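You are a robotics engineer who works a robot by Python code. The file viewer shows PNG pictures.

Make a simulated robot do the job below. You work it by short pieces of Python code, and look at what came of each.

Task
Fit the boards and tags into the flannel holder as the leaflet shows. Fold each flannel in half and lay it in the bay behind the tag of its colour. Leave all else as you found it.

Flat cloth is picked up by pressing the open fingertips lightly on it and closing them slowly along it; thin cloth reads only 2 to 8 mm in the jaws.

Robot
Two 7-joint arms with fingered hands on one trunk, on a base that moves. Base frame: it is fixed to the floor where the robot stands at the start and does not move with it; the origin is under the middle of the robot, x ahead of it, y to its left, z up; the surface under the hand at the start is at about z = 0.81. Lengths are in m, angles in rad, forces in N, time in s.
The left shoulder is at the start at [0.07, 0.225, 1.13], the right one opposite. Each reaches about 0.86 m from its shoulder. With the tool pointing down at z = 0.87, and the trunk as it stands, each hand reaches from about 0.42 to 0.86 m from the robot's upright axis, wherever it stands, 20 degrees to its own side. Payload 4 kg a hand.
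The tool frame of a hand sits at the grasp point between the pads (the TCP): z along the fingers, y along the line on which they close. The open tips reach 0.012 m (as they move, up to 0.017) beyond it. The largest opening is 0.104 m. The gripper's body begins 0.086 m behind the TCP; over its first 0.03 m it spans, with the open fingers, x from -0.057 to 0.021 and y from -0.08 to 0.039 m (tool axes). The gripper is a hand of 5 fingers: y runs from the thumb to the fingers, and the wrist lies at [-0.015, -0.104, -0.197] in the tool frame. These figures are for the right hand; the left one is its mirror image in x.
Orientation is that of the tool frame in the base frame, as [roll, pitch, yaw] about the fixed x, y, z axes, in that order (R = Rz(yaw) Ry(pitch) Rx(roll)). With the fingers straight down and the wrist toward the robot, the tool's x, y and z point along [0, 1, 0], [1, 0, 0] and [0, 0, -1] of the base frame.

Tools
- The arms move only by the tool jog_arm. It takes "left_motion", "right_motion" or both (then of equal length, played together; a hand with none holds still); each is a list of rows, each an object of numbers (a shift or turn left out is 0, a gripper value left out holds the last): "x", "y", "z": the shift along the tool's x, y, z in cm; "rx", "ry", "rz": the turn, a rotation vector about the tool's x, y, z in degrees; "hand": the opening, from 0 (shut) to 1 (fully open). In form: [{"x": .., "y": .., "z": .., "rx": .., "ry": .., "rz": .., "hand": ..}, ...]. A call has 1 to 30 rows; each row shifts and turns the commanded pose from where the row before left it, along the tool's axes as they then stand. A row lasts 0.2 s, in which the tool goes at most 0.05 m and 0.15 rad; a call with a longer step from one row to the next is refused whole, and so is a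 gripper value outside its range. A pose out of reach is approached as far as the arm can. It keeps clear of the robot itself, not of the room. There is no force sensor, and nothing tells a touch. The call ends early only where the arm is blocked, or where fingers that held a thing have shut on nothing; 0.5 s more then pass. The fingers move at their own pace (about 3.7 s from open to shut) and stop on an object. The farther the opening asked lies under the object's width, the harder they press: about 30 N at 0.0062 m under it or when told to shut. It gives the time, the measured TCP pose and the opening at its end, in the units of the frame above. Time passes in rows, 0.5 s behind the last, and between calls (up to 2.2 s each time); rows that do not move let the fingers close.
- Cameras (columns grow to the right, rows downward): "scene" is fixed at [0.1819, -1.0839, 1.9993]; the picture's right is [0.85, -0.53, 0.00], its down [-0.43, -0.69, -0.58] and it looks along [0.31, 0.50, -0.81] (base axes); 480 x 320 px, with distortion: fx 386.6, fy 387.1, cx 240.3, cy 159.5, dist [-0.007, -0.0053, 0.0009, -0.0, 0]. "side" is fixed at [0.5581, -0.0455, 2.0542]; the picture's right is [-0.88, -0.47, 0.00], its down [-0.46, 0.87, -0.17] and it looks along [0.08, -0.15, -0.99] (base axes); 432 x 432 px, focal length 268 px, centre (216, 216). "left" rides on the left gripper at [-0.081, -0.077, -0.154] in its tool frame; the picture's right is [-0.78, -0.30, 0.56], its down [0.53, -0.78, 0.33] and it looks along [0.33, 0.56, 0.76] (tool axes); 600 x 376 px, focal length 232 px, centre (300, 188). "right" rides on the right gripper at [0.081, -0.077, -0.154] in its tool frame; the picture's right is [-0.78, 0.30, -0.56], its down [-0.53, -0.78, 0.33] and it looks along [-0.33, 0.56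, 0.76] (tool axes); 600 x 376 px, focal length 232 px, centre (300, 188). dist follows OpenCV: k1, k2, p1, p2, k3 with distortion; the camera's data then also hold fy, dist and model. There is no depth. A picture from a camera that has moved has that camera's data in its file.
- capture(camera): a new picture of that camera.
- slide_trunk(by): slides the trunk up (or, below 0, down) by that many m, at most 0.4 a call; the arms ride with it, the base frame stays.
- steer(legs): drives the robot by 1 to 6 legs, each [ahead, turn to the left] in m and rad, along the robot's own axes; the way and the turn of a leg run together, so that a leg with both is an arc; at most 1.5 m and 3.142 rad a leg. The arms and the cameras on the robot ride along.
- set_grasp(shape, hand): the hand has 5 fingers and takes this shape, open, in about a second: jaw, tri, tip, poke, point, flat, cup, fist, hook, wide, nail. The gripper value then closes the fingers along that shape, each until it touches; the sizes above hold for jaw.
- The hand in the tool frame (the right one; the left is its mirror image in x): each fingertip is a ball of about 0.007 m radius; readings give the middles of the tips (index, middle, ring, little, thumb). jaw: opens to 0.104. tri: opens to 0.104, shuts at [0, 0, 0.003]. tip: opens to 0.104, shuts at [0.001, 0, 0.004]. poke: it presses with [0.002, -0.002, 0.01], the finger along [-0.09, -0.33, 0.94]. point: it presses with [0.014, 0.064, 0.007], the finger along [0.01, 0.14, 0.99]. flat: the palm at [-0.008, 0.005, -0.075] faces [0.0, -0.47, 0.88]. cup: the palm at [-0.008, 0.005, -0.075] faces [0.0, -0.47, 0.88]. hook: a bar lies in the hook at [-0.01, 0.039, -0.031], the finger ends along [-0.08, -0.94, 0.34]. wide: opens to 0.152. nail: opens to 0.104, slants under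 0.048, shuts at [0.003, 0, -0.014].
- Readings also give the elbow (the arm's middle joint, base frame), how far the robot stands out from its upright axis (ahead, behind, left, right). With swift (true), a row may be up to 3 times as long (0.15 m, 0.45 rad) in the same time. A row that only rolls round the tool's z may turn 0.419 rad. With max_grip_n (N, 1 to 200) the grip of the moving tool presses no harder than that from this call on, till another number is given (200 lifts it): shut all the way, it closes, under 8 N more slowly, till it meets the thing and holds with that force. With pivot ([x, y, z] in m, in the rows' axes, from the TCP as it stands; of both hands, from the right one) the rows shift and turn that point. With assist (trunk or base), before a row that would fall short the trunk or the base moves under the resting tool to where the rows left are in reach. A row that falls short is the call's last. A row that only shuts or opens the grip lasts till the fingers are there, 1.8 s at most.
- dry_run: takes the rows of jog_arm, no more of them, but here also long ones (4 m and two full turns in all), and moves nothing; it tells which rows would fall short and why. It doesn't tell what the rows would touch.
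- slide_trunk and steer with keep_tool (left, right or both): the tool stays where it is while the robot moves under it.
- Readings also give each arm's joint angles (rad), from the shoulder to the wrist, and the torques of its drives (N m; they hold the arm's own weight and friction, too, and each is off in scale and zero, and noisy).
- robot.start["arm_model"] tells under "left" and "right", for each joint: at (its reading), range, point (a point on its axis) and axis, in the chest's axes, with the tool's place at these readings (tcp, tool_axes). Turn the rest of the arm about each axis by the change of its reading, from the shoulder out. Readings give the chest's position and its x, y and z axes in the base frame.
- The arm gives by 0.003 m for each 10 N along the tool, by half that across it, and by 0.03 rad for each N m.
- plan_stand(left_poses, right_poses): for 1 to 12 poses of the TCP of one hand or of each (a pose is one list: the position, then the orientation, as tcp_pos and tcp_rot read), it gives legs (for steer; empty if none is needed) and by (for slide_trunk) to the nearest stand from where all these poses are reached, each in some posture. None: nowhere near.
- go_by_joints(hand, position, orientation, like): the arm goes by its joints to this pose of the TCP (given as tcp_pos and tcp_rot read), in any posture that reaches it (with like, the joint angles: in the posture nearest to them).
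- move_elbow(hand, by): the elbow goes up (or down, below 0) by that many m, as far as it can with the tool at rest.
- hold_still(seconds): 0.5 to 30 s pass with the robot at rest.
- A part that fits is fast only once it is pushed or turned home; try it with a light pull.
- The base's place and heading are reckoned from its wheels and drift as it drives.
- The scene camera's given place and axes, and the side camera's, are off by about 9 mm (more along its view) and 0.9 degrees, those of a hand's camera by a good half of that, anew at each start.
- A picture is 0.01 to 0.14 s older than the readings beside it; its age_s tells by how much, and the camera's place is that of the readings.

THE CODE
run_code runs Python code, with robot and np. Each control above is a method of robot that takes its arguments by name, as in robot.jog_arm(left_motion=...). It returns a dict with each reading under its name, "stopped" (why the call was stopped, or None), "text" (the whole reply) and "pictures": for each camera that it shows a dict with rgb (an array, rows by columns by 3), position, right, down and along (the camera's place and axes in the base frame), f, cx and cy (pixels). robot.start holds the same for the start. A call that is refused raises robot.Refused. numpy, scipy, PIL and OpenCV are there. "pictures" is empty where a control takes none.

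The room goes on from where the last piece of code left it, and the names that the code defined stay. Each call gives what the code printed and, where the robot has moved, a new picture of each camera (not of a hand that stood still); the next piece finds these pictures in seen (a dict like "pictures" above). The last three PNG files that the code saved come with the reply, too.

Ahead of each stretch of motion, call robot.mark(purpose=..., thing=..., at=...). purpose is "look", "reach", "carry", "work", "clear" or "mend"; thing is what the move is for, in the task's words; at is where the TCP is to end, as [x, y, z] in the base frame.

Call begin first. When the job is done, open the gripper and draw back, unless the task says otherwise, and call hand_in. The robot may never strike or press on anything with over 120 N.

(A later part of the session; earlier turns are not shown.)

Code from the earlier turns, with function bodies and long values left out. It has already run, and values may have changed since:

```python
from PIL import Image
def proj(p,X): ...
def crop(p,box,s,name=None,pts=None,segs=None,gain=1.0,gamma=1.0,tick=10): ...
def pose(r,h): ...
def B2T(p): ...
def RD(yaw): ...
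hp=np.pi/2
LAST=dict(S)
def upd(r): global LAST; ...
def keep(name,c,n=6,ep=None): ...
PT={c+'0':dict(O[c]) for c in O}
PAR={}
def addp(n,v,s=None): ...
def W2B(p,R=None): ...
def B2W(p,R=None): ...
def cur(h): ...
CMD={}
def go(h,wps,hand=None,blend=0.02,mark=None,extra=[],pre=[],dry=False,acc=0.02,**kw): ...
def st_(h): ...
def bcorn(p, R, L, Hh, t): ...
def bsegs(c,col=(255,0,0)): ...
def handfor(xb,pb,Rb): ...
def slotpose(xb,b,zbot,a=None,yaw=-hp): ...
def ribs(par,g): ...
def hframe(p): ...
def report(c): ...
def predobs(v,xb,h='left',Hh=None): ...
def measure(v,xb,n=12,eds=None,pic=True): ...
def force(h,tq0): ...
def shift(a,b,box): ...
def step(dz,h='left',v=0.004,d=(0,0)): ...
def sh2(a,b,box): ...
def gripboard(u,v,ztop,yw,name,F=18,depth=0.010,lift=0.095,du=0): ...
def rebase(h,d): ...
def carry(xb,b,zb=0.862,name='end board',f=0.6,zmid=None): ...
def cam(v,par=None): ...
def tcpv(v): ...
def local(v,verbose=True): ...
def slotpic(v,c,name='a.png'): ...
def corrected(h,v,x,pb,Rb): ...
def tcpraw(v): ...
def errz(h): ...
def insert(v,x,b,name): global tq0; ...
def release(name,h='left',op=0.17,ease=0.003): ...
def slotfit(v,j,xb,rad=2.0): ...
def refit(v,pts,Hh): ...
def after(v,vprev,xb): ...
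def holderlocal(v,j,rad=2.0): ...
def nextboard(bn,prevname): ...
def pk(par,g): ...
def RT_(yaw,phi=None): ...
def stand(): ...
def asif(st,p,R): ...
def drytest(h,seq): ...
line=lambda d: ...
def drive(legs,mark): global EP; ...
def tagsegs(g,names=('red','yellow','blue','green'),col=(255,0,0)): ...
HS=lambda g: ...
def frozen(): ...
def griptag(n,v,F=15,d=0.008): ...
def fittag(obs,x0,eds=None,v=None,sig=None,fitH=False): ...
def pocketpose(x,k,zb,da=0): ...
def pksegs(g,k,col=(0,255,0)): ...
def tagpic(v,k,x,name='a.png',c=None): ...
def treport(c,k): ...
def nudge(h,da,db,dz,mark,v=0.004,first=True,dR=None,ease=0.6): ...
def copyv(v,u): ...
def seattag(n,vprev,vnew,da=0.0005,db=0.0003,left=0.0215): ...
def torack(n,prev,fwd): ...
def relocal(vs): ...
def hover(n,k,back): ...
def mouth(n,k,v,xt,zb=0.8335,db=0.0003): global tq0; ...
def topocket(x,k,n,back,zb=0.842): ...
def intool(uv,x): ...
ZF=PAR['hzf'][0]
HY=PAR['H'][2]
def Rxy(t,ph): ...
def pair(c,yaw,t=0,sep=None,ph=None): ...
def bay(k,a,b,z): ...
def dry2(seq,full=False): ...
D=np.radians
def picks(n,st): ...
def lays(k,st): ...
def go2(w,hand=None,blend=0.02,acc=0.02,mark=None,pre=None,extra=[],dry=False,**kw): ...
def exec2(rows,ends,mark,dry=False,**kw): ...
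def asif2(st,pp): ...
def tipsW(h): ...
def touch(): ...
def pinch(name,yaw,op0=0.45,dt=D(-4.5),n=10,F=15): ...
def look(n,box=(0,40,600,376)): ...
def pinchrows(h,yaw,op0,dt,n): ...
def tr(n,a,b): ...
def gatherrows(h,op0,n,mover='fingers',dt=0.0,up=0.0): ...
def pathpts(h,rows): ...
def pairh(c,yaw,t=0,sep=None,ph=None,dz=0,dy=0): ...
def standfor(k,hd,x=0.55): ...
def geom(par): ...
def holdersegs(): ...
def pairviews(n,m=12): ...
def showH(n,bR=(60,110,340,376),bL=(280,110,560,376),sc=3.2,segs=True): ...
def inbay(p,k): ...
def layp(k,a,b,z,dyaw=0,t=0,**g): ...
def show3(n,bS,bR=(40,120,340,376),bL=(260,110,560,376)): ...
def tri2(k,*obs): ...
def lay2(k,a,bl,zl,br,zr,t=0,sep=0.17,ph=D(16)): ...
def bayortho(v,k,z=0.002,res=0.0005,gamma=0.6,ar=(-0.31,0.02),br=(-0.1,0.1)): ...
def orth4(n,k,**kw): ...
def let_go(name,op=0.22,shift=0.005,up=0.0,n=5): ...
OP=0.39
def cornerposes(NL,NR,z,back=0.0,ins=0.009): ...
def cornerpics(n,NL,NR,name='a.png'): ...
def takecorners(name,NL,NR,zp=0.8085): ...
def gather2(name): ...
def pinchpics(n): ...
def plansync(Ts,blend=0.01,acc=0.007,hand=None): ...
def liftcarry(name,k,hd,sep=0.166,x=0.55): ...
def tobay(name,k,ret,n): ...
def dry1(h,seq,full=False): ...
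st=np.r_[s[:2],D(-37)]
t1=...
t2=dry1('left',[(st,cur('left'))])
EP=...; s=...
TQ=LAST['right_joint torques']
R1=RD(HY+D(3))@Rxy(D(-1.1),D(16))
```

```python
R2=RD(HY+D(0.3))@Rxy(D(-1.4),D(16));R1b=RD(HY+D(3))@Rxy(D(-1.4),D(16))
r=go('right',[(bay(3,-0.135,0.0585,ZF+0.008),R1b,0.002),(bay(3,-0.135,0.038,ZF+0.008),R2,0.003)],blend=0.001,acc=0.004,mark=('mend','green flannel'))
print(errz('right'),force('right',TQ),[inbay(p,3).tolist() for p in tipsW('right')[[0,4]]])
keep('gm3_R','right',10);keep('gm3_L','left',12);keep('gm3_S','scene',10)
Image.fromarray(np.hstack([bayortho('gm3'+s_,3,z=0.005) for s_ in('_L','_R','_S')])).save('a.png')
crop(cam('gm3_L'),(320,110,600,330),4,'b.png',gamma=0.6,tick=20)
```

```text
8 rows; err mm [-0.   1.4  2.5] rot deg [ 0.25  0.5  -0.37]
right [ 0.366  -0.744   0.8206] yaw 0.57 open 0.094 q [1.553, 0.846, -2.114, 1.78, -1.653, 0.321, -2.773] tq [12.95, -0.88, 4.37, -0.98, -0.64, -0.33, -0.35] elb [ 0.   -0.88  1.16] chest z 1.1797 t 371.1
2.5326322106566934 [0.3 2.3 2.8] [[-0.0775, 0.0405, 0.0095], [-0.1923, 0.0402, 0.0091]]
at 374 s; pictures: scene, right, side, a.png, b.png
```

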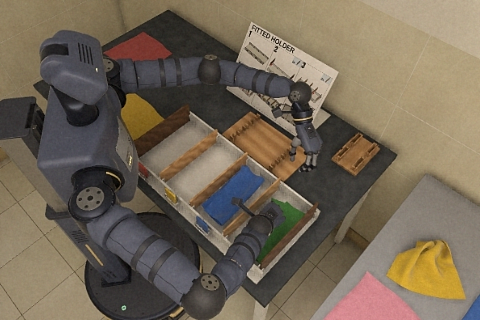

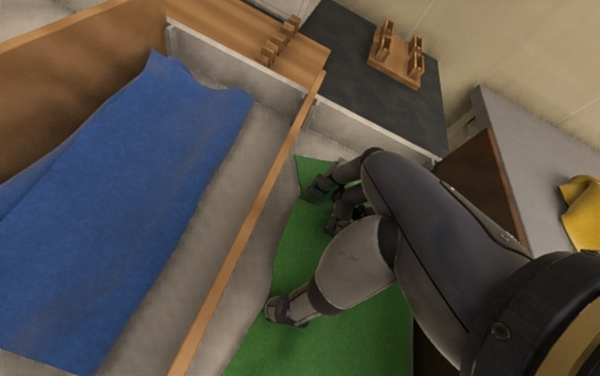

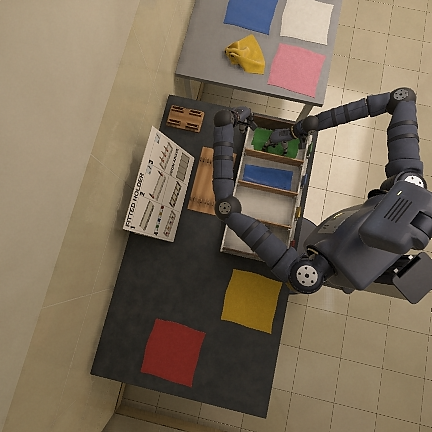

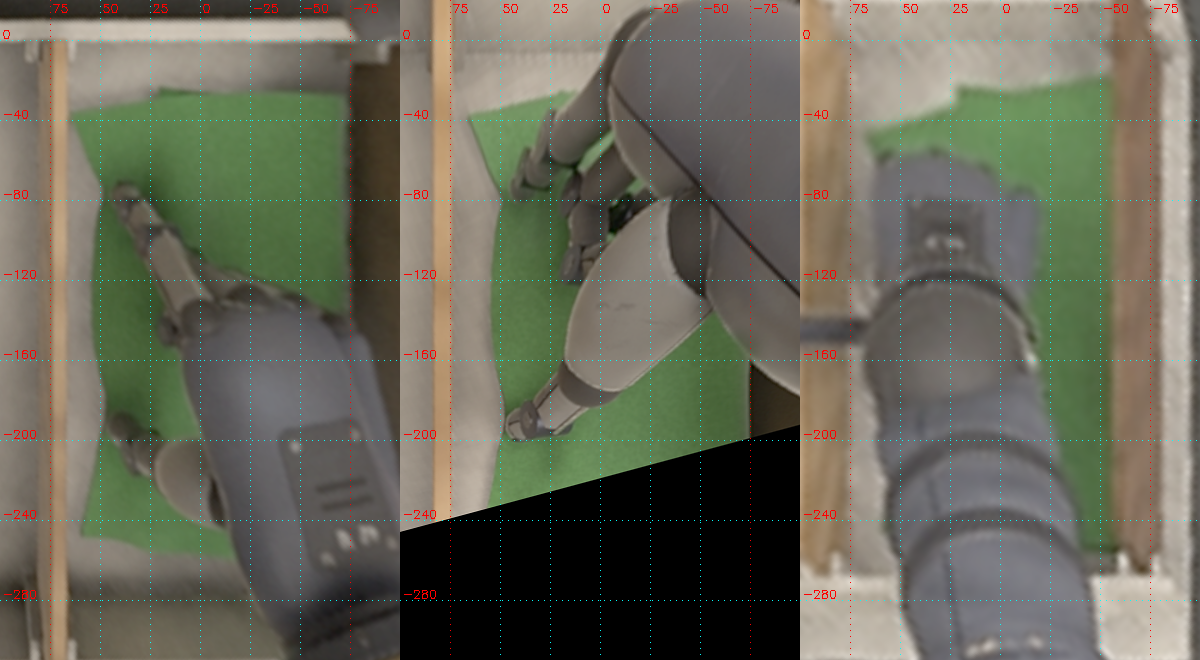

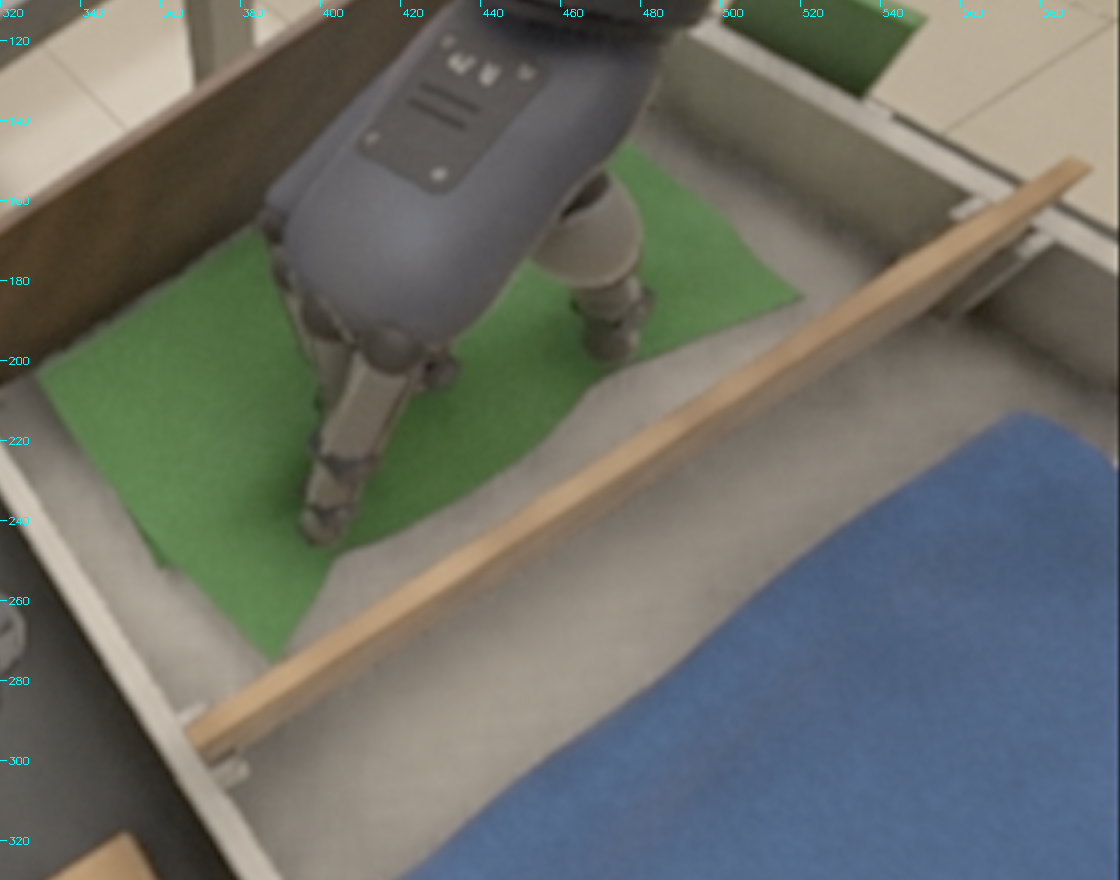

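```python
def bayc(k,cL,cR,z,toe,op,ph=0,ins=0.009,t=D(-1.8)):
    out={};u=lambda a:np.array([np.cos(a),np.sin(a)]);yaw=HY-hp
    for h,c,sg in(('left',cL,-1),('right',cR,1)):
        c=bay(k,c[0],c[1],0)[:2]
        out[h]=(np.r_[c+ins*u(yaw+sg*D(45))+(0.007+0.052*op)*u(yaw+sg*toe),ZF+z],RD(yaw+sg*toe)@Rxy(t,sg*ph))
    return out
s=stand()
for hd in(-36.5,-48,-60):
  for toe in(50,60,70):
    st=np.r_[s[:2],D(hd)];P=lambda z,db=0:bayc(3,(-0.037,0.065+db),(-0.247,0.059+db),z,D(toe),0.46,ph=D(3))
    res=[dry1(h,[(st,cur(h)),(st,P(0.12)[h]),(st,P(0.007)[h]),(st,P(0.12,-0.08)[h]),(st,P(0.23,-0.02)[h]),(st,P(0.11,-0.08)[h]),(st,P(0.05,-0.04)[h])])[:110] for h in('left','right')]
    print(hd,toe,res)
```

```text
-36.5 50 ['left hand would fall short: row 4, 6 (row 4: the arm is stretched; short by 0.034 m and 0.0 rad; another postu', 'every row is in reach']
-36.5 60 ["left hand would fall short: row 4, 5, 6, 7 (row 4: the arm would meet the robot's body; short by 0.071 m and 0", 'every row is in reach']
-36.5 70 ['left hand would fall short: row 4, 5, 6, 7 (row 4: the arm is stretched; short by 0.111 m and 0.0 rad; no clea', 'every row is in reach']
-48 50 ['every row is in reach', 'every row is in reach']
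-48 60 ['every row is in reach', 'every row is in reach']
-48 70 ['every row is in reach', 'every row is in reach']
-60 50 ['every row is in reach', 'right hand would fall short: row 1 (row 1: joint 7 at its end (1 is at the shoulder); short by 0.067 m and 0.1']
-60 60 ['every row is in reach', 'right hand would fall short: row 1 (row 1: joint 7 at its end (1 is at the shoulder); short by 0.067 m and 0.1']
-60 70 ['every row is in reach', 'right hand would fall short: row 1 (row 1: joint 7 at its end (1 is at the shoulder); short by 0.067 m and 0.1']
at 377 s; pictures: scene, side
```

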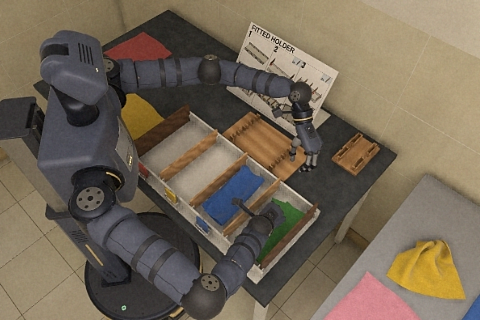

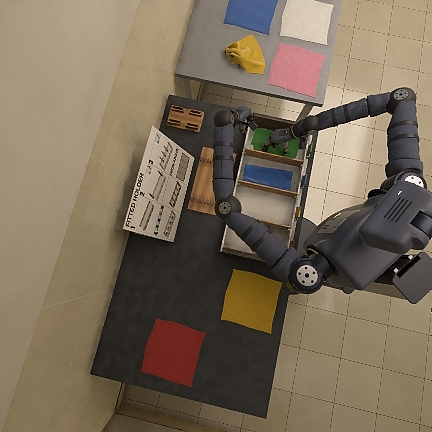

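```python
def bayc(k,tL,tR,z,toe,op,ph=0,t=D(-3.5)):
    "thumb tips at tL,tR (bay a,b)"
    out={};u=lambda a:np.array([np.cos(a),np.sin(a)]);yaw=HY-hp
    for h,c,sg in(('left',tL,-1),('right',tR,1)):
        c=bay(k,c[0],c[1],0)[:2]
        out[h]=(np.r_[c+(0.007+0.052*op)*u(yaw+sg*toe),ZF+z],RD(yaw+sg*toe)@Rxy(t,sg*ph))
    return out
pr,Rr=B2W(*CMD['right']);P=bayc(3,(-0.03,0.047),(-0.25,0.047),0.085,D(73),0.44,ph=D(3))
r=go('right',[(pr+[0,0,0.012],Rr,0.008),(P['right'][0]+[0.005,0,0],P['right'][1],0.03)],blend=0.006,acc=0.012,mark=('mend','green flannel'))
keep('gm4_L','left',12);keep('gm4_R','right',10);keep('gm4_S','scene',10)
Image.fromarray(np.hstack([bayortho('gm4'+s_,3,z=0.005) for s_ in('_L','_R','_S')])).save('a.png')
crop(cam('gm4_L'),(320,110,600,330),4,'b.png',gamma=0.6,tick=20);print(LAST['left_fingertips'])
```

```text
8 rows; err mm [ 0.  -0.2  0.5] rot deg [-0.02 -0.02 -0.18]
right [ 0.2847 -0.7463  0.8956] yaw -16.53 open 0.0937 q [1.557, 1.152, -1.929, 2.327, -2.482, 0.878, -1.957] tq [10.94, -0.63, 5.6, 0.81, -0.56, -0.23, -0.14] elb [-0.1  -0.88  1.17] chest z 1.1797 t 381.6
[[-0.0086, 0.0219, 0.0041], [0.008, 0.0234, 0.0028], [0.0255, -0.0074, -0.0556], [0.0361, -0.0083, -0.0625], [0.0005, -0.0236, 0.003]]
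at 385 s; pictures: scene, right, side, a.png, b.png
```

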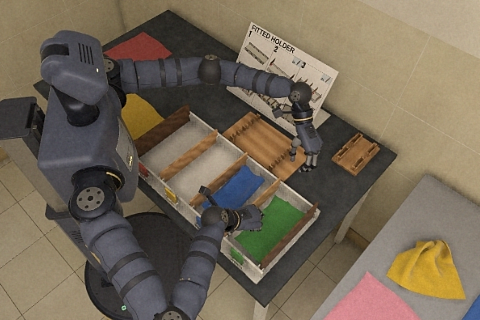

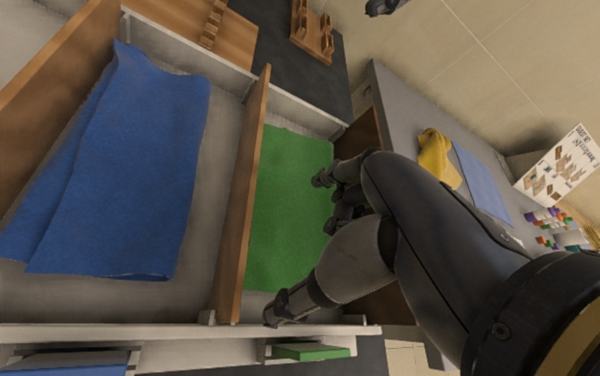

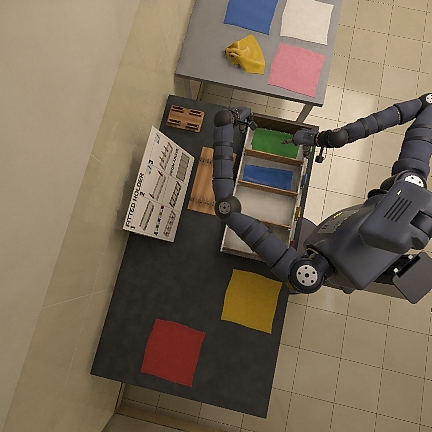

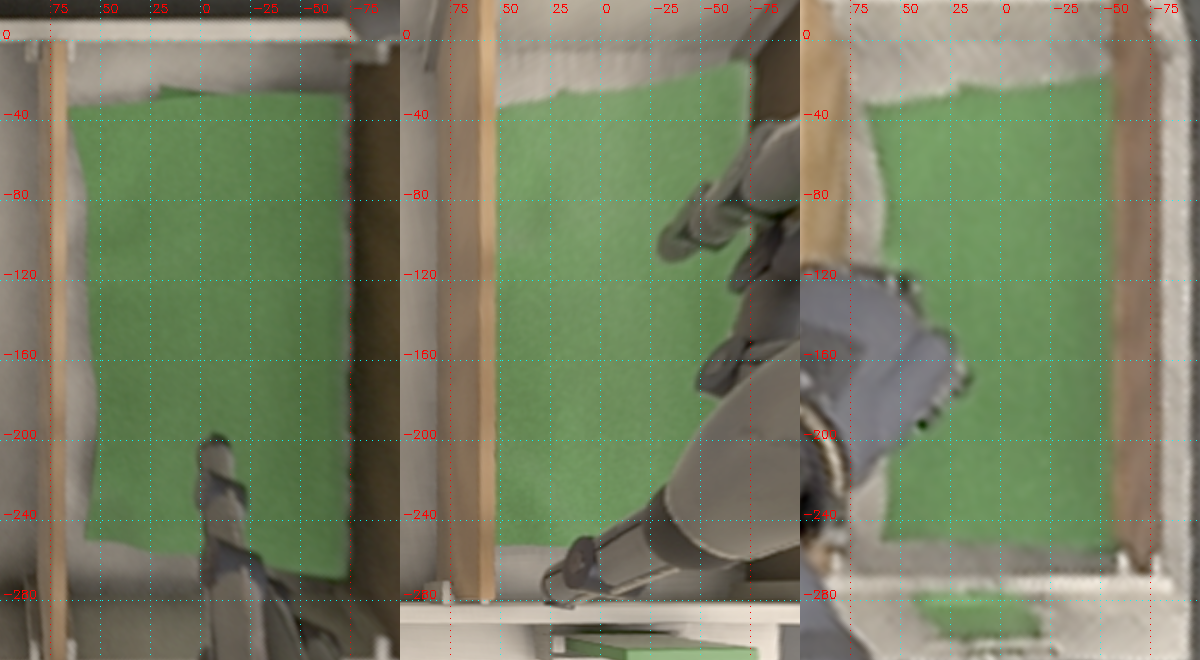

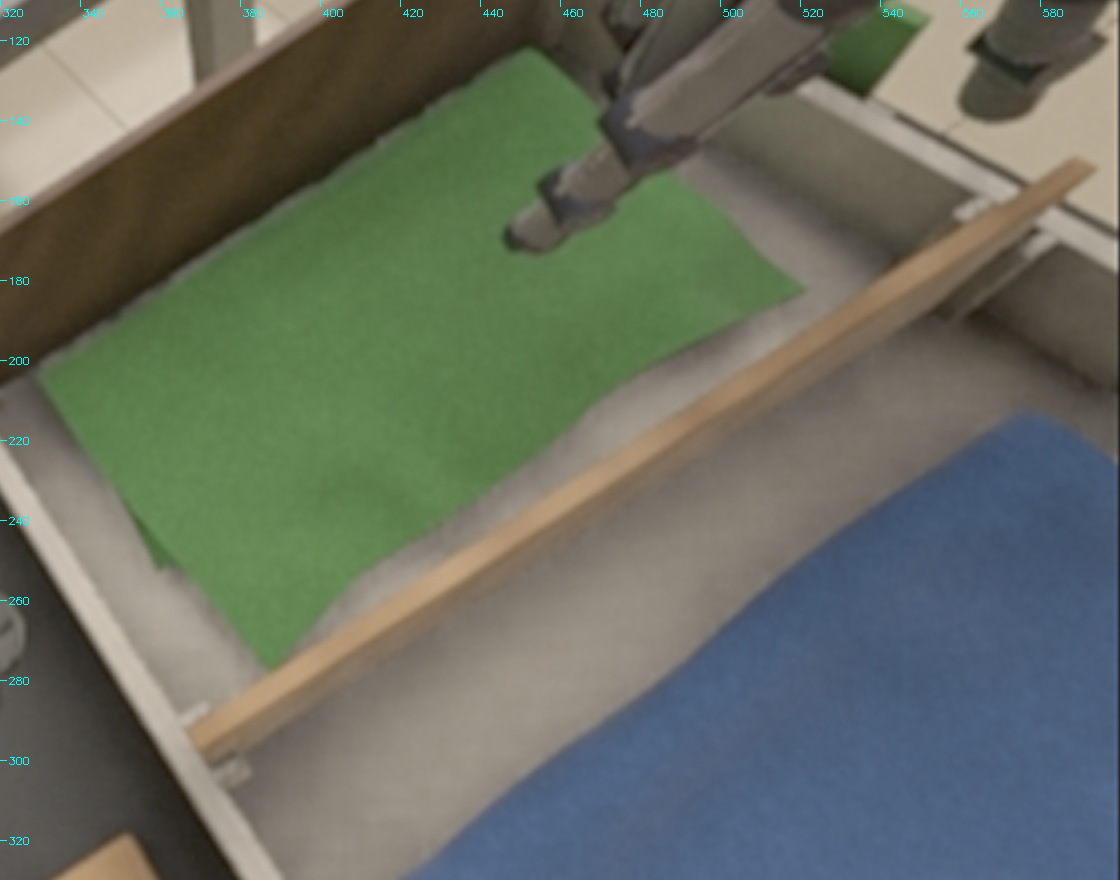

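```python
OPB=0.44;TB=D(76)
P=bayc(3,(-0.036,0.047),(-0.246,0.047),0.085,TB,OPB,ph=D(2))
robot.mark(purpose='mend',thing='green flannel',at=[float(a) for a in W2B(P['right'][0])])
upd(robot.set_grasp(shape='tri',hand='right'))
r=go2(dict(left=[(P['left'][0]+[0.025,0,0.035],P['left'][1],0.04),(*P['left'],0.02)],right=[(*P['right'],0.02)]),hand={0:OPB} if False else OPB,blend=0.015,acc=0.012,mark=('mend','green flannel'))
s=stand()
for hd in(-50,-55,-60):
    st=np.r_[s[:2],D(hd)];PP=lambda z,db=0,da=0:bayc(3,(-0.04+da,0.048+db),(-0.242-da,0.048+db),z,TB,OPB,ph=D(2))
    print(hd,dry2([(st,PP(0.085)),(st,PP(0.007)),(st,PP(0.007,-0.005,-0.021)),(st,PP(0.12,-0.07)),(st,PP(0.23,-0.02)),(st,PP(0.2,0.03)),(st,PP(0.11,-0.07)),(st,PP(0.05,-0.02))]))
```

```text
14 rows
left err mm [ 0.   0.3 -0.1] rot [0.28 0.11 0.1 ]
left [ 0.4361 -0.7425  0.895 ] yaw -165.24 open 0.0465 q [1.372, -0.202, -1.368, 0.375, 1.972, -1.593, -1.682] tq [19.17, 1.08, 0.38, 1.44, 0.82, -0.4, -0.14] elb [ 0.43 -0.45  1.12] chest z 1.1792 t 389.8
right err mm [-0.6 -0.1  0. ] rot [ 0.19  0.28 -0.13]
right [ 0.2834 -0.7447  0.8951] yaw -13.49 open 0.046 q [1.602, 1.148, -1.976, 2.325, -2.459, 0.846, -2.005] tq [10.47, -1.11, 5.57, 0.97, -0.57, -0.31, -0.04] elb [-0.09 -0.88  1.18] chest z 1.1792 t 389.8
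-50 every row is in reach
-55 every row is in reach
-60 every row is in reach
at 390 s; pictures: scene, right, left, side
```

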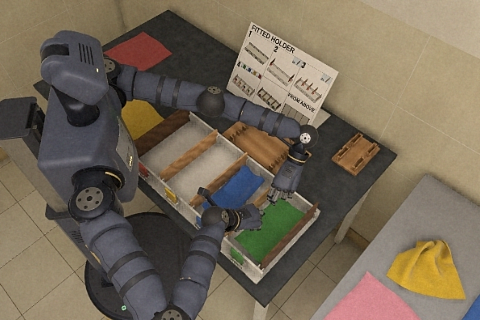

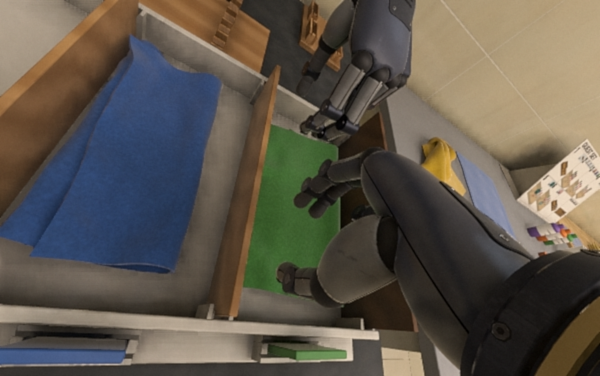

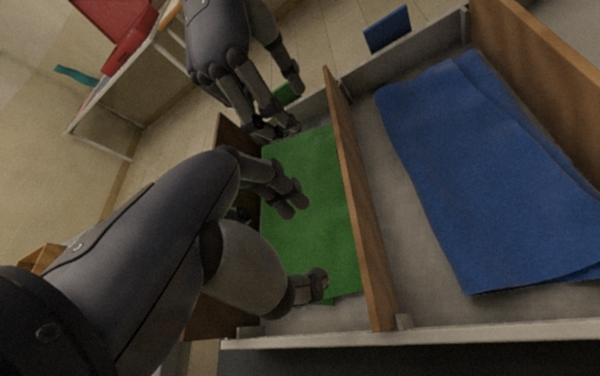

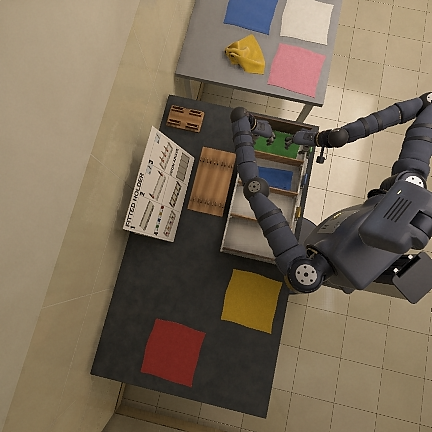

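```python
pairviews('gm5');s=stand()
robot.mark(purpose='mend',thing='green flannel',at=[float(a) for a in pose(LAST,'right')[0]])
r=upd(robot.steer(legs=[[0,float(D(-55)-s[2])]],keep_tool='both'));CMD.clear()
e=PAR.get('e%d'%EP,np.zeros(3));EP+=1;addp('e%d'%EP,e,[0.012,0.008,0.015]);s=stand();print('stand',s[:2],np.degrees(s[2]).round(2),'t',LAST['t']);st_('left');st_('right')
pairviews('gm6');sg=holdersegs()
crop(cam('gm6_R'),(120,20,400,376),3.2,'a.png',gamma=0.8,segs=sg,tick=20);crop(cam('gm6_L'),(200,20,480,376),3.2,'b.png',gamma=0.6,segs=sg,tick=20)
g=geom(PAR)
for v in('gm6_R','gm6_L'): print(v,{k:proj(cam(v),g[k]).round(1).tolist() for k in('dF3','dN3','dF4','dN4')})
```

```text
stand [ 0.0385 -0.3341] -55.34 t 393.4
left [ 0.4345 -0.7455  0.8952] yaw -165.89 open 0.0465 q [1.269, 0.469, -1.312, 1.121, 1.972, -1.419, -1.36] tq [17.9, 2.41, 3.4, 1.35, 0.78, -0.15, -0.14] elb [ 0.54 -0.43  1.1 ] chest z 1.1804 t 393.4
right [ 0.2809 -0.7466  0.8951] yaw -13.71 open 0.046 q [1.597, 0.675, -1.922, 2.072, -2.32, 0.768, -2.108] tq [14.14, -0.46, 6.59, 0.26, -0.62, -0.49, 0.0] elb [-0.11 -0.85  1.18] chest z 1.1804 t 393.4
gm6_R {'dF3': [276.1, 64.0], 'dN3': [231.1, 309.2], 'dF4': [376.6, 109.5], 'dN4': [411.4, 323.8]}
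gm6_L {'dF3': [383.5, 332.1], 'dN3': [324.2, 65.0], 'dF4': [186.1, 346.4], 'dN4': [219.9, 113.9]}
at 393 s; pictures: scene, left, side, a.png, b.png
```

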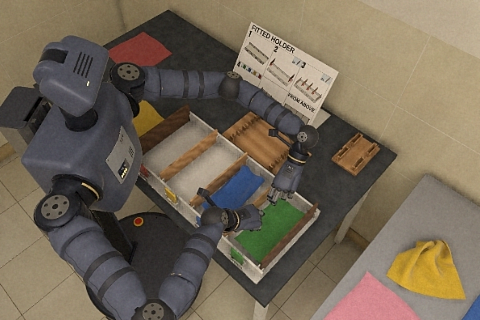

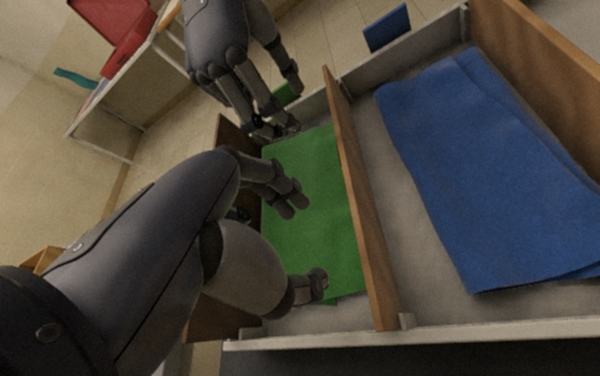

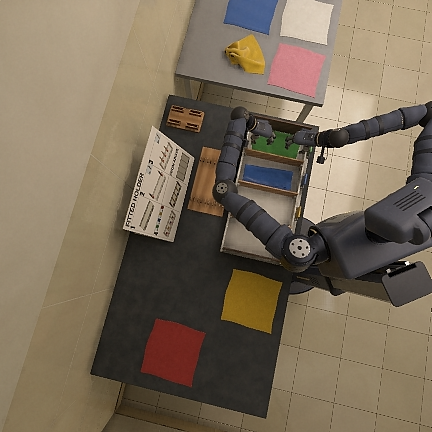

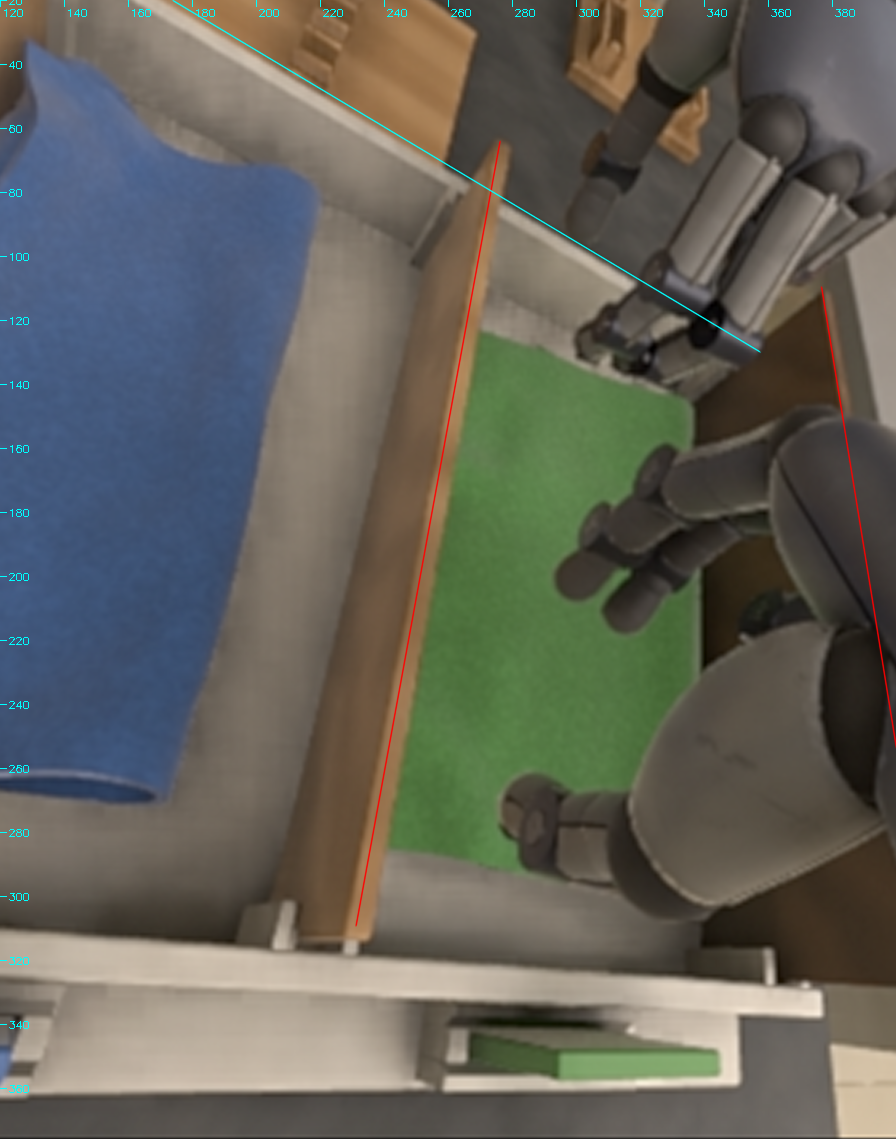

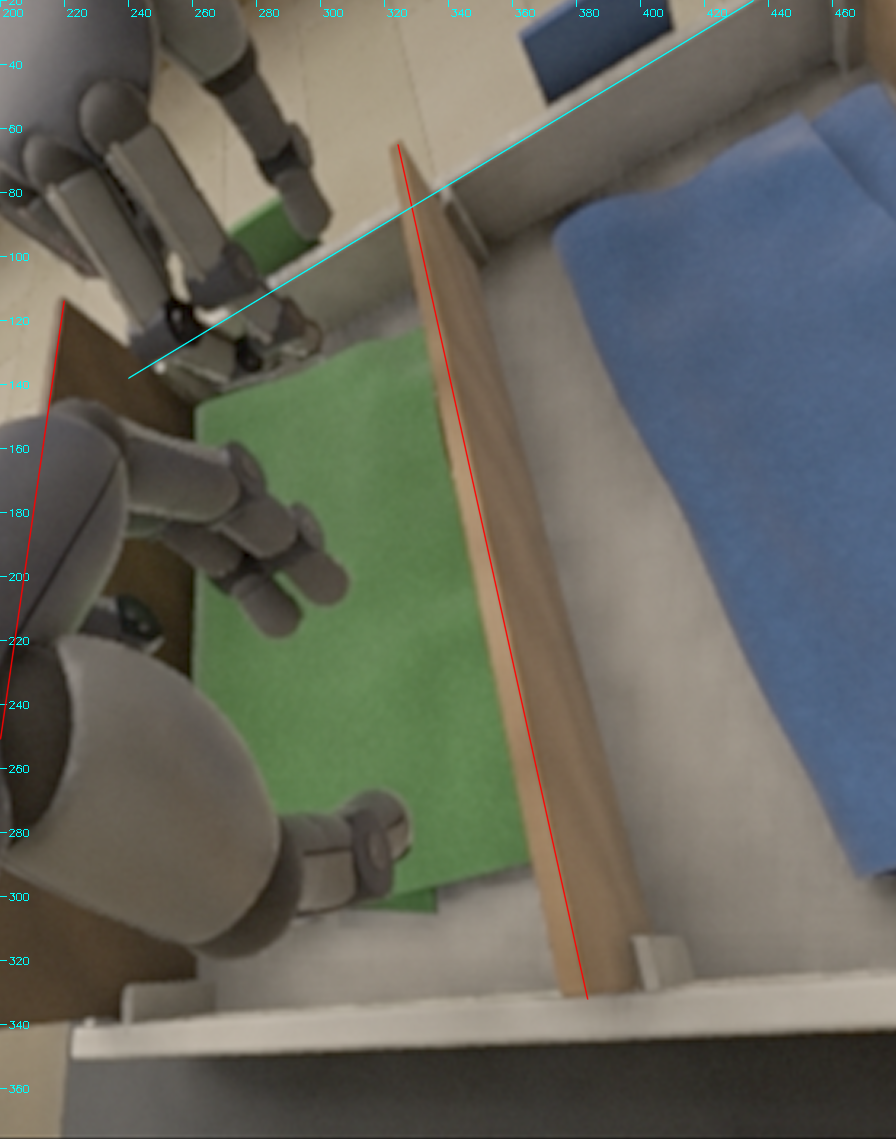

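```python
PT['gm6_R']=dict(dF3=(277.5,64.7),dN3=(232.5,313.1));PT['gm6_L']=dict(dN3=(324.0,64.7),dF3=(379.4,331.0),dN4=(219.7,113.1))
relocal(['gm6_R','gm6_L']);print(cur('left')[0],cur('right')[0])
TQ={h:LAST[h+'_joint torques'] for h in('left','right')}
PP=lambda z:bayc(3,(-0.041,0.049),(-0.242,0.0475),z,TB,OPB,ph=D(2))
A=PP(0.024);Bp=PP(0.0072)
r=go2({h:[(A[h][0]+[0,0,0.03],A[h][1],0.025),(*A[h],0.015),(*Bp[h],0.006)] for h in A},blend=0.008,acc=0.012,mark=('mend','green flannel'))
for h in A: print(h,'give',round(errz(h),1),force(h,TQ[h]),[inbay(p,3).tolist() for p in tipsW(h)[[0,1,4]]])
pinchpics('gm7')
```

```text
e [ 0.0298 -0.0038 -0.023 ] [('gm6_R', array([ 0.5,  0.1, -0.5, -0.1,  0.4, -1. ]), {}), ('gm6_L', array([-0.5, -0.1, -0.1,  0. ,  0.3,  1.2]), {})]
[ 0.436  -0.7437  0.8952] [ 0.2824 -0.7454  0.8951]
8 rows
left err mm [-0.7  0.1  7.2] rot [-0.25 -0.58 -0.3 ]
left [ 0.4303 -0.7408  0.8245] yaw -165.67 open 0.0464 q [1.154, 0.424, -1.314, 1.038, 1.911, -1.349, -1.459] tq [12.42, 3.27, -0.79, 0.98, -0.24, 0.25, -0.25] elb [ 0.52 -0.43  1.06] chest z 1.1807 t 395.5
right err mm [0.4 1.2 6.6] rot [-0.25  0.14 -0.11]
right [ 0.2884 -0.7428  0.8239] yaw -13.45 open 0.0462 q [1.412, 0.623, -1.936, 1.957, -2.519, 0.717, -2.058] tq [10.43, -0.85, 2.42, 0.83, -0.02, 0.13, -0.18] elb [-0.09 -0.85  1.13] chest z 1.1807 t 395.5
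left give 7.2 [ 0.1  0.7 11.4] [[-0.1015, 0.0431, 0.0126], [-0.0975, 0.0267, 0.0119], [-0.0405, 0.049, 0.0096]]
right give 6.6 [2.8 0.7 7.5] [[-0.1812, 0.043, 0.0114], [-0.1853, 0.0252, 0.0112], [-0.2419, 0.048, 0.0097]]
at 396 s; pictures: scene, right, left, side, a.png
```

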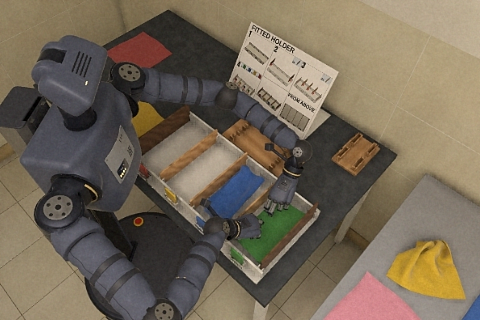

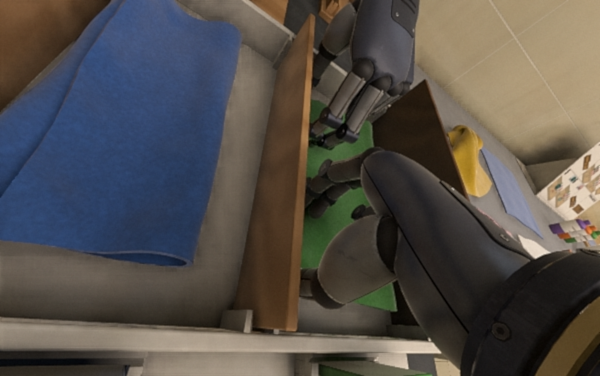

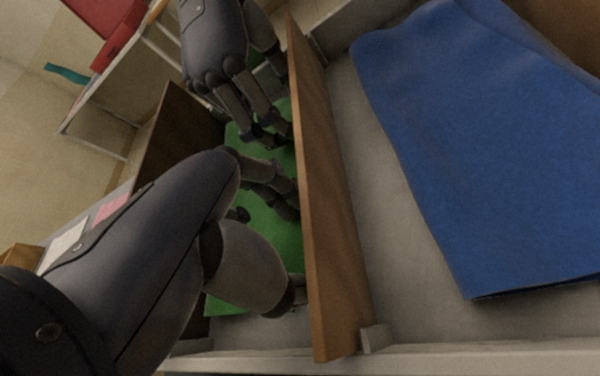

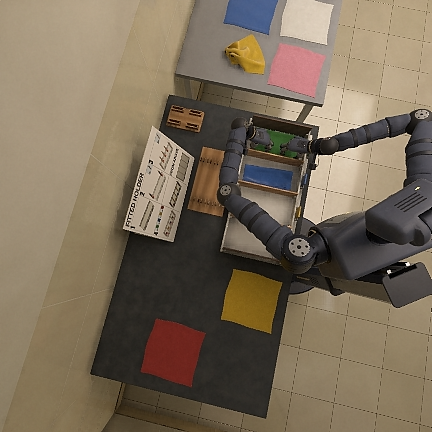

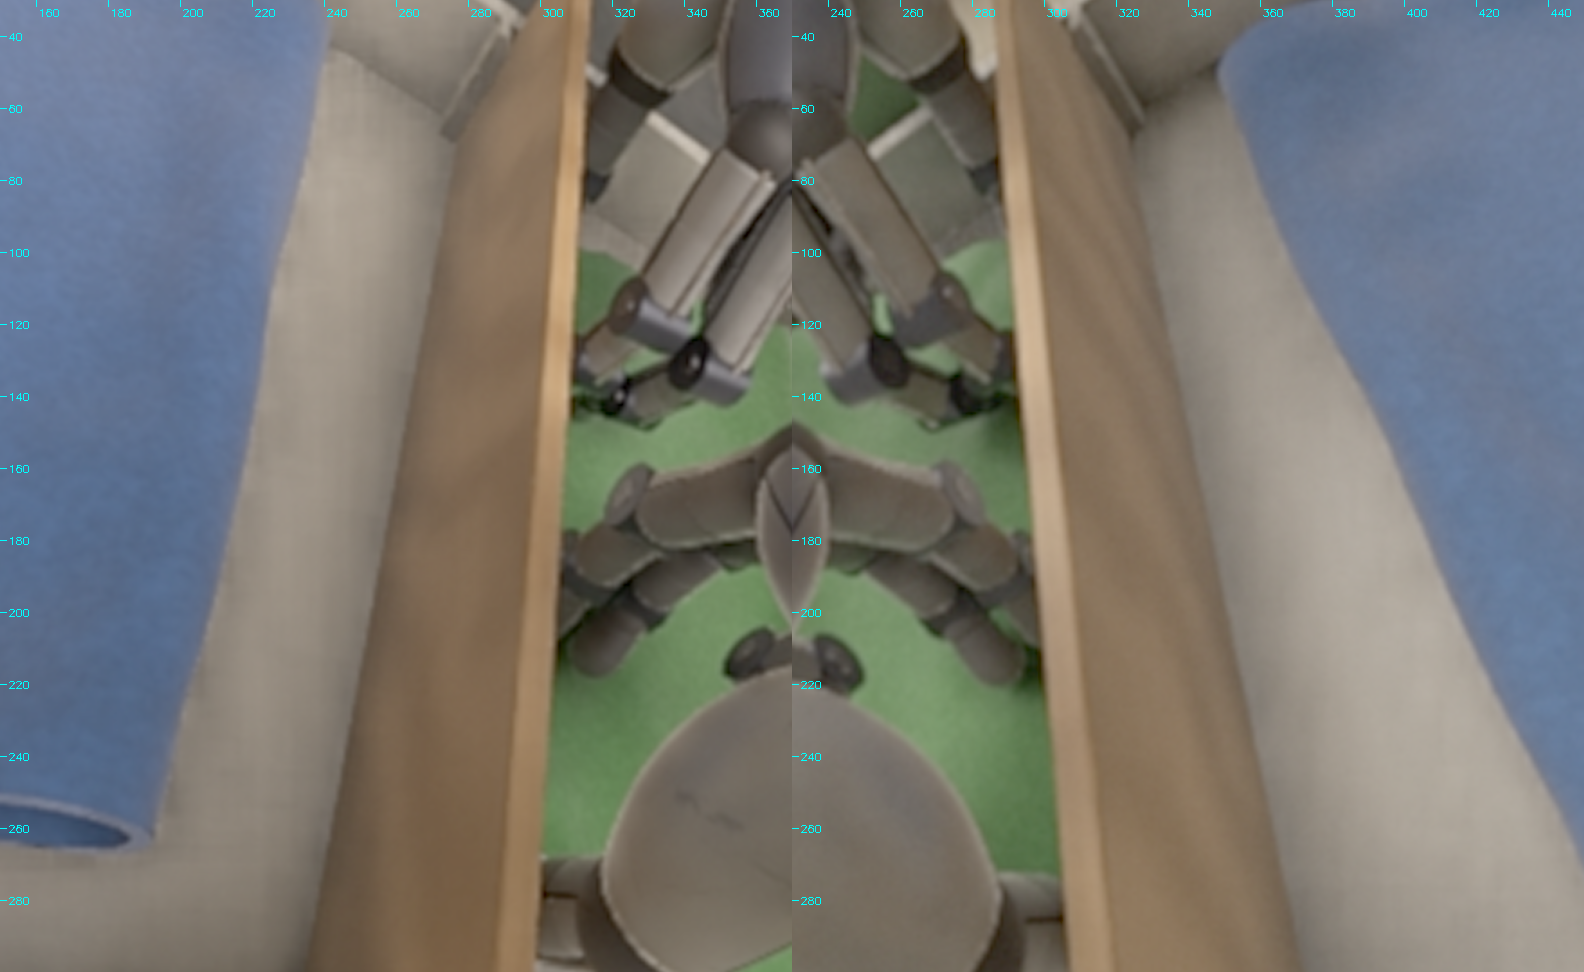

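```python
def gather2(name,op=None,purpose='work',n=13):
    rows={};ends={}
    for h in('left','right'): rows[h],ends[h]=gatherrows(h,op or OP,n,'thumb',dt=D(-2.5),up=0.0);rows[h]+=[{},{}]
    r=exec2(rows,ends,(purpose,name),max_grip_n=13)
    print(LAST['left_opening'],LAST['right_opening'],[LAST[h+'_fingertips'][4] for h in rows]);return r is not None
gather2('green flannel',OPB,'mend')
for h in A: print(h,'give',round(errz(h),1),force(h,TQ[h]),[inbay(p,3).tolist() for p in tipsW(h)[[0,1,4]]])
pinchpics('gm8');keep('gm8_S','scene',10);crop(cam('gm8_S'),(210,150,330,270),7,'b.png',gamma=0.8)
```

```text
15 rows
left err mm [0.1 0.4 4.5] rot [-0.4  -0.    0.04]
left [ 0.4111 -0.7458  0.8218] yaw -165.36 open 0.0127 q [1.14, 0.412, -1.321, 1.044, 1.955, -1.319, -1.463] tq [14.85, 1.97, 1.06, 1.79, 0.33, 0.05, -0.19] elb [ 0.52 -0.43  1.06] chest z 1.1809 t 398.9
right err mm [0.3 1.3 5.1] rot [-0.31 -0.16  0.13]
right [ 0.3086 -0.7476  0.8224] yaw -13.19 open 0.0089 q [1.379, 0.597, -1.909, 1.906, -2.571, 0.684, -2.044] tq [12.2, -0.7, 4.0, 0.05, -0.34, 0.14, -0.09] elb [-0.09 -0.84  1.12] chest z 1.1809 t 398.9
0.0127 0.0089 [[-0.001, -0.0076, -0.0006], [0.0001, -0.0069, 0.0008]]
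left give 4.5 [0.7 1.7 6.1] [[-0.1032, 0.0426, 0.011], [-0.0973, 0.0262, 0.0106], [-0.0829, 0.0399, 0.0115]]
right give 5.1 [0.4 0.3 5.1] [[-0.1801, 0.0418, 0.0099], [-0.1862, 0.0257, 0.0109], [-0.199, 0.0382, 0.0108]]
at 399 s; pictures: scene, right, left, side, a.png, b.png
```

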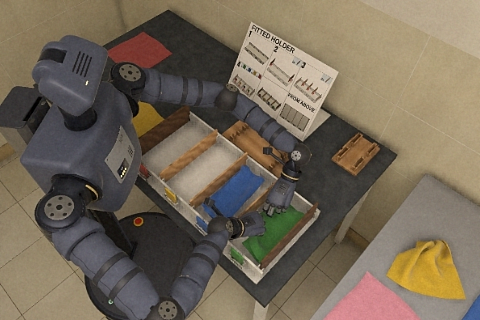

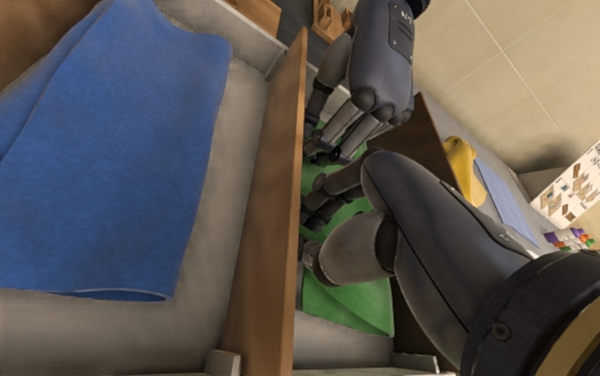

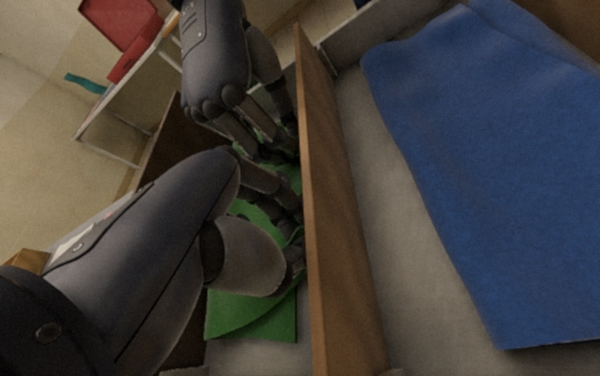

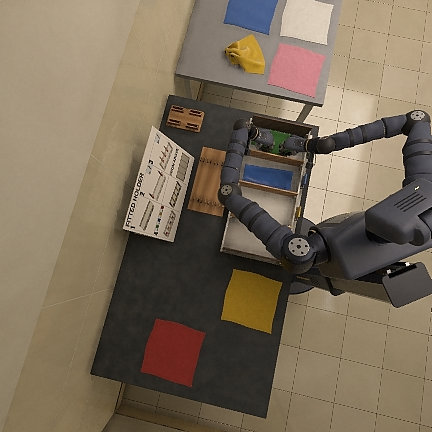

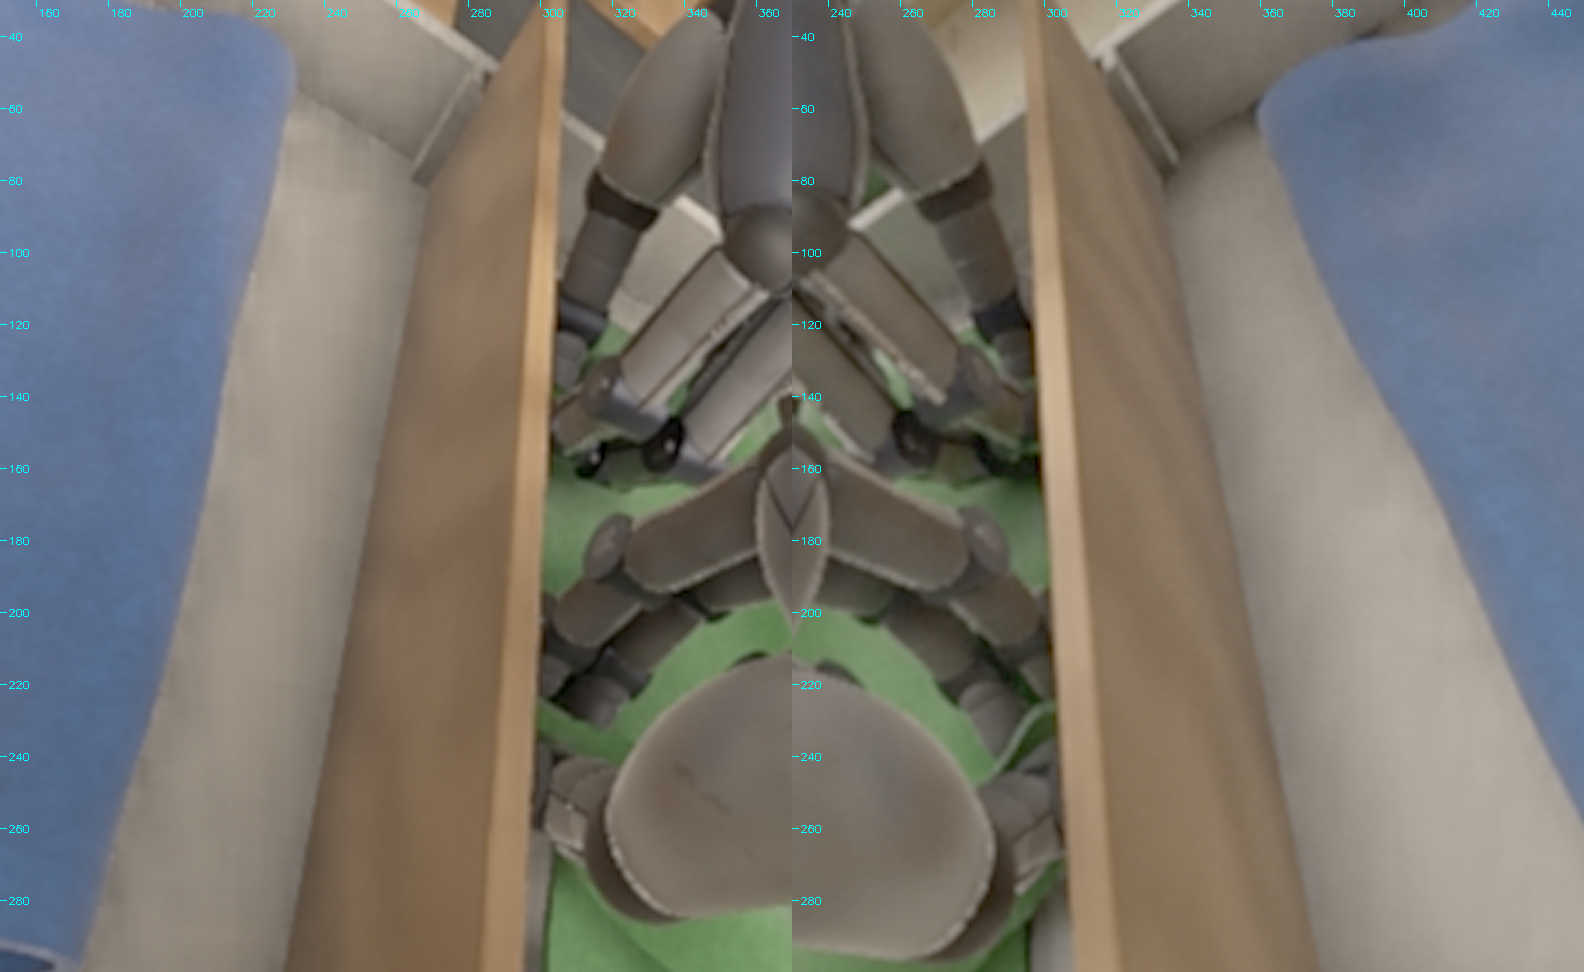

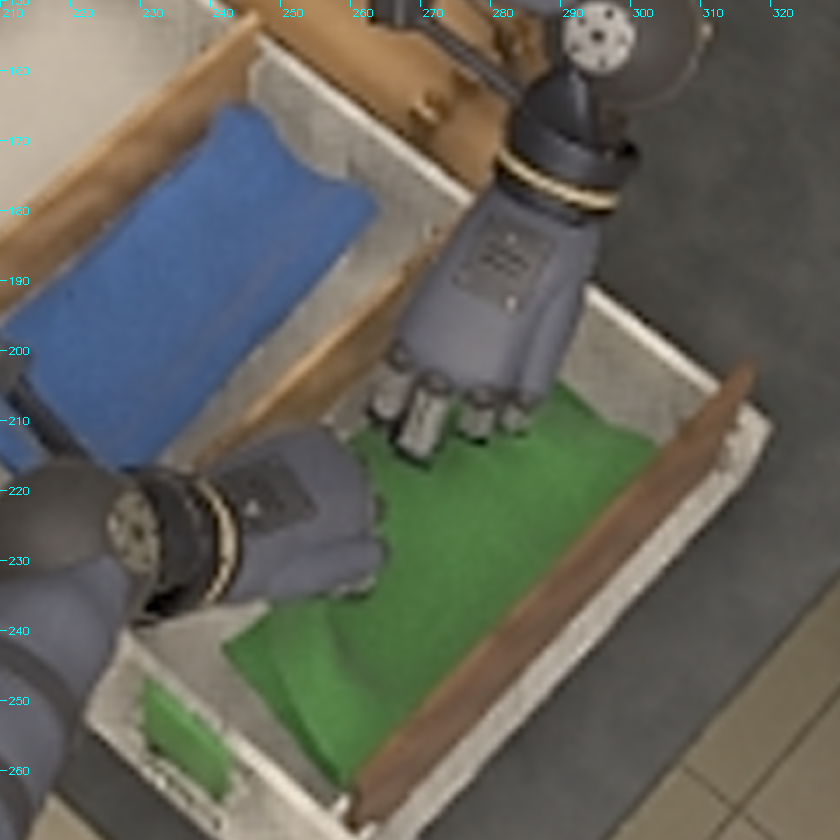

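```python
RG={h:B2W(*CMD[h])[1] for h in('left','right')};print({h:inbay(B2W(*CMD[h])[0],3) for h in RG})
def lay3(k,a,bl,zl,br,zr,sep): return dict(left=(bay(k,a+sep/2,bl,ZF+zl),RG['left']),right=(bay(k,a-sep/2,br,ZF+zr),RG['right']))
Ts=[(lay3(3,-0.141,0.033,0.03,0.033,0.03,0.106),0.008),(lay3(3,-0.141,0.0,0.11,0.0,0.11,0.114),0.02),(lay3(3,-0.14,0.02,0.19,0.02,0.19,0.116),0.02),(lay3(3,-0.14,0.05,0.24,0.05,0.24,0.116),0.015)]
rows,ends,dd=plansync(Ts,blend=0.012,acc=0.005)
exec2(rows,ends,('mend','green flannel'));print(LAST['left_opening'],LAST['right_opening'])
show3('gm9',(210,110,350,270),bR=(100,60,400,376),bL=(200,60,500,376))
```

```text
{'left': array([-0.0902,  0.0367,  0.0072]), 'right': array([-0.1928,  0.0352,  0.0072])}
18 rows
left err mm [-0.8  0.3 -0.2] rot [-0.09 -0.04 -0.08]
left [ 0.4182 -0.7325  1.0499] yaw -165.44 open 0.0078 q [1.456, 0.511, -1.19, 1.257, 2.079, -1.573, -1.117] tq [17.59, 3.11, 3.92, 1.05, 0.68, 0.18, -0.1] elb [ 0.55 -0.42  1.15] chest z 1.1811 t 403.6
right err mm [ 0.8 -0.1  0.2] rot [-0.18  0.17  0.09]
right [ 0.3037 -0.7342  1.0503] yaw -13.25 open 0.0082 q [1.937, 0.651, -1.801, 2.094, -1.873, 0.86, -2.227] tq [13.73, -1.38, 6.39, -2.42, -0.51, -0.48, -0.05] elb [-0.11 -0.84  1.27] chest z 1.1811 t 403.6
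0.0078 0.0082
at 405 s; pictures: scene, right, left, side, a.png, b.png
```

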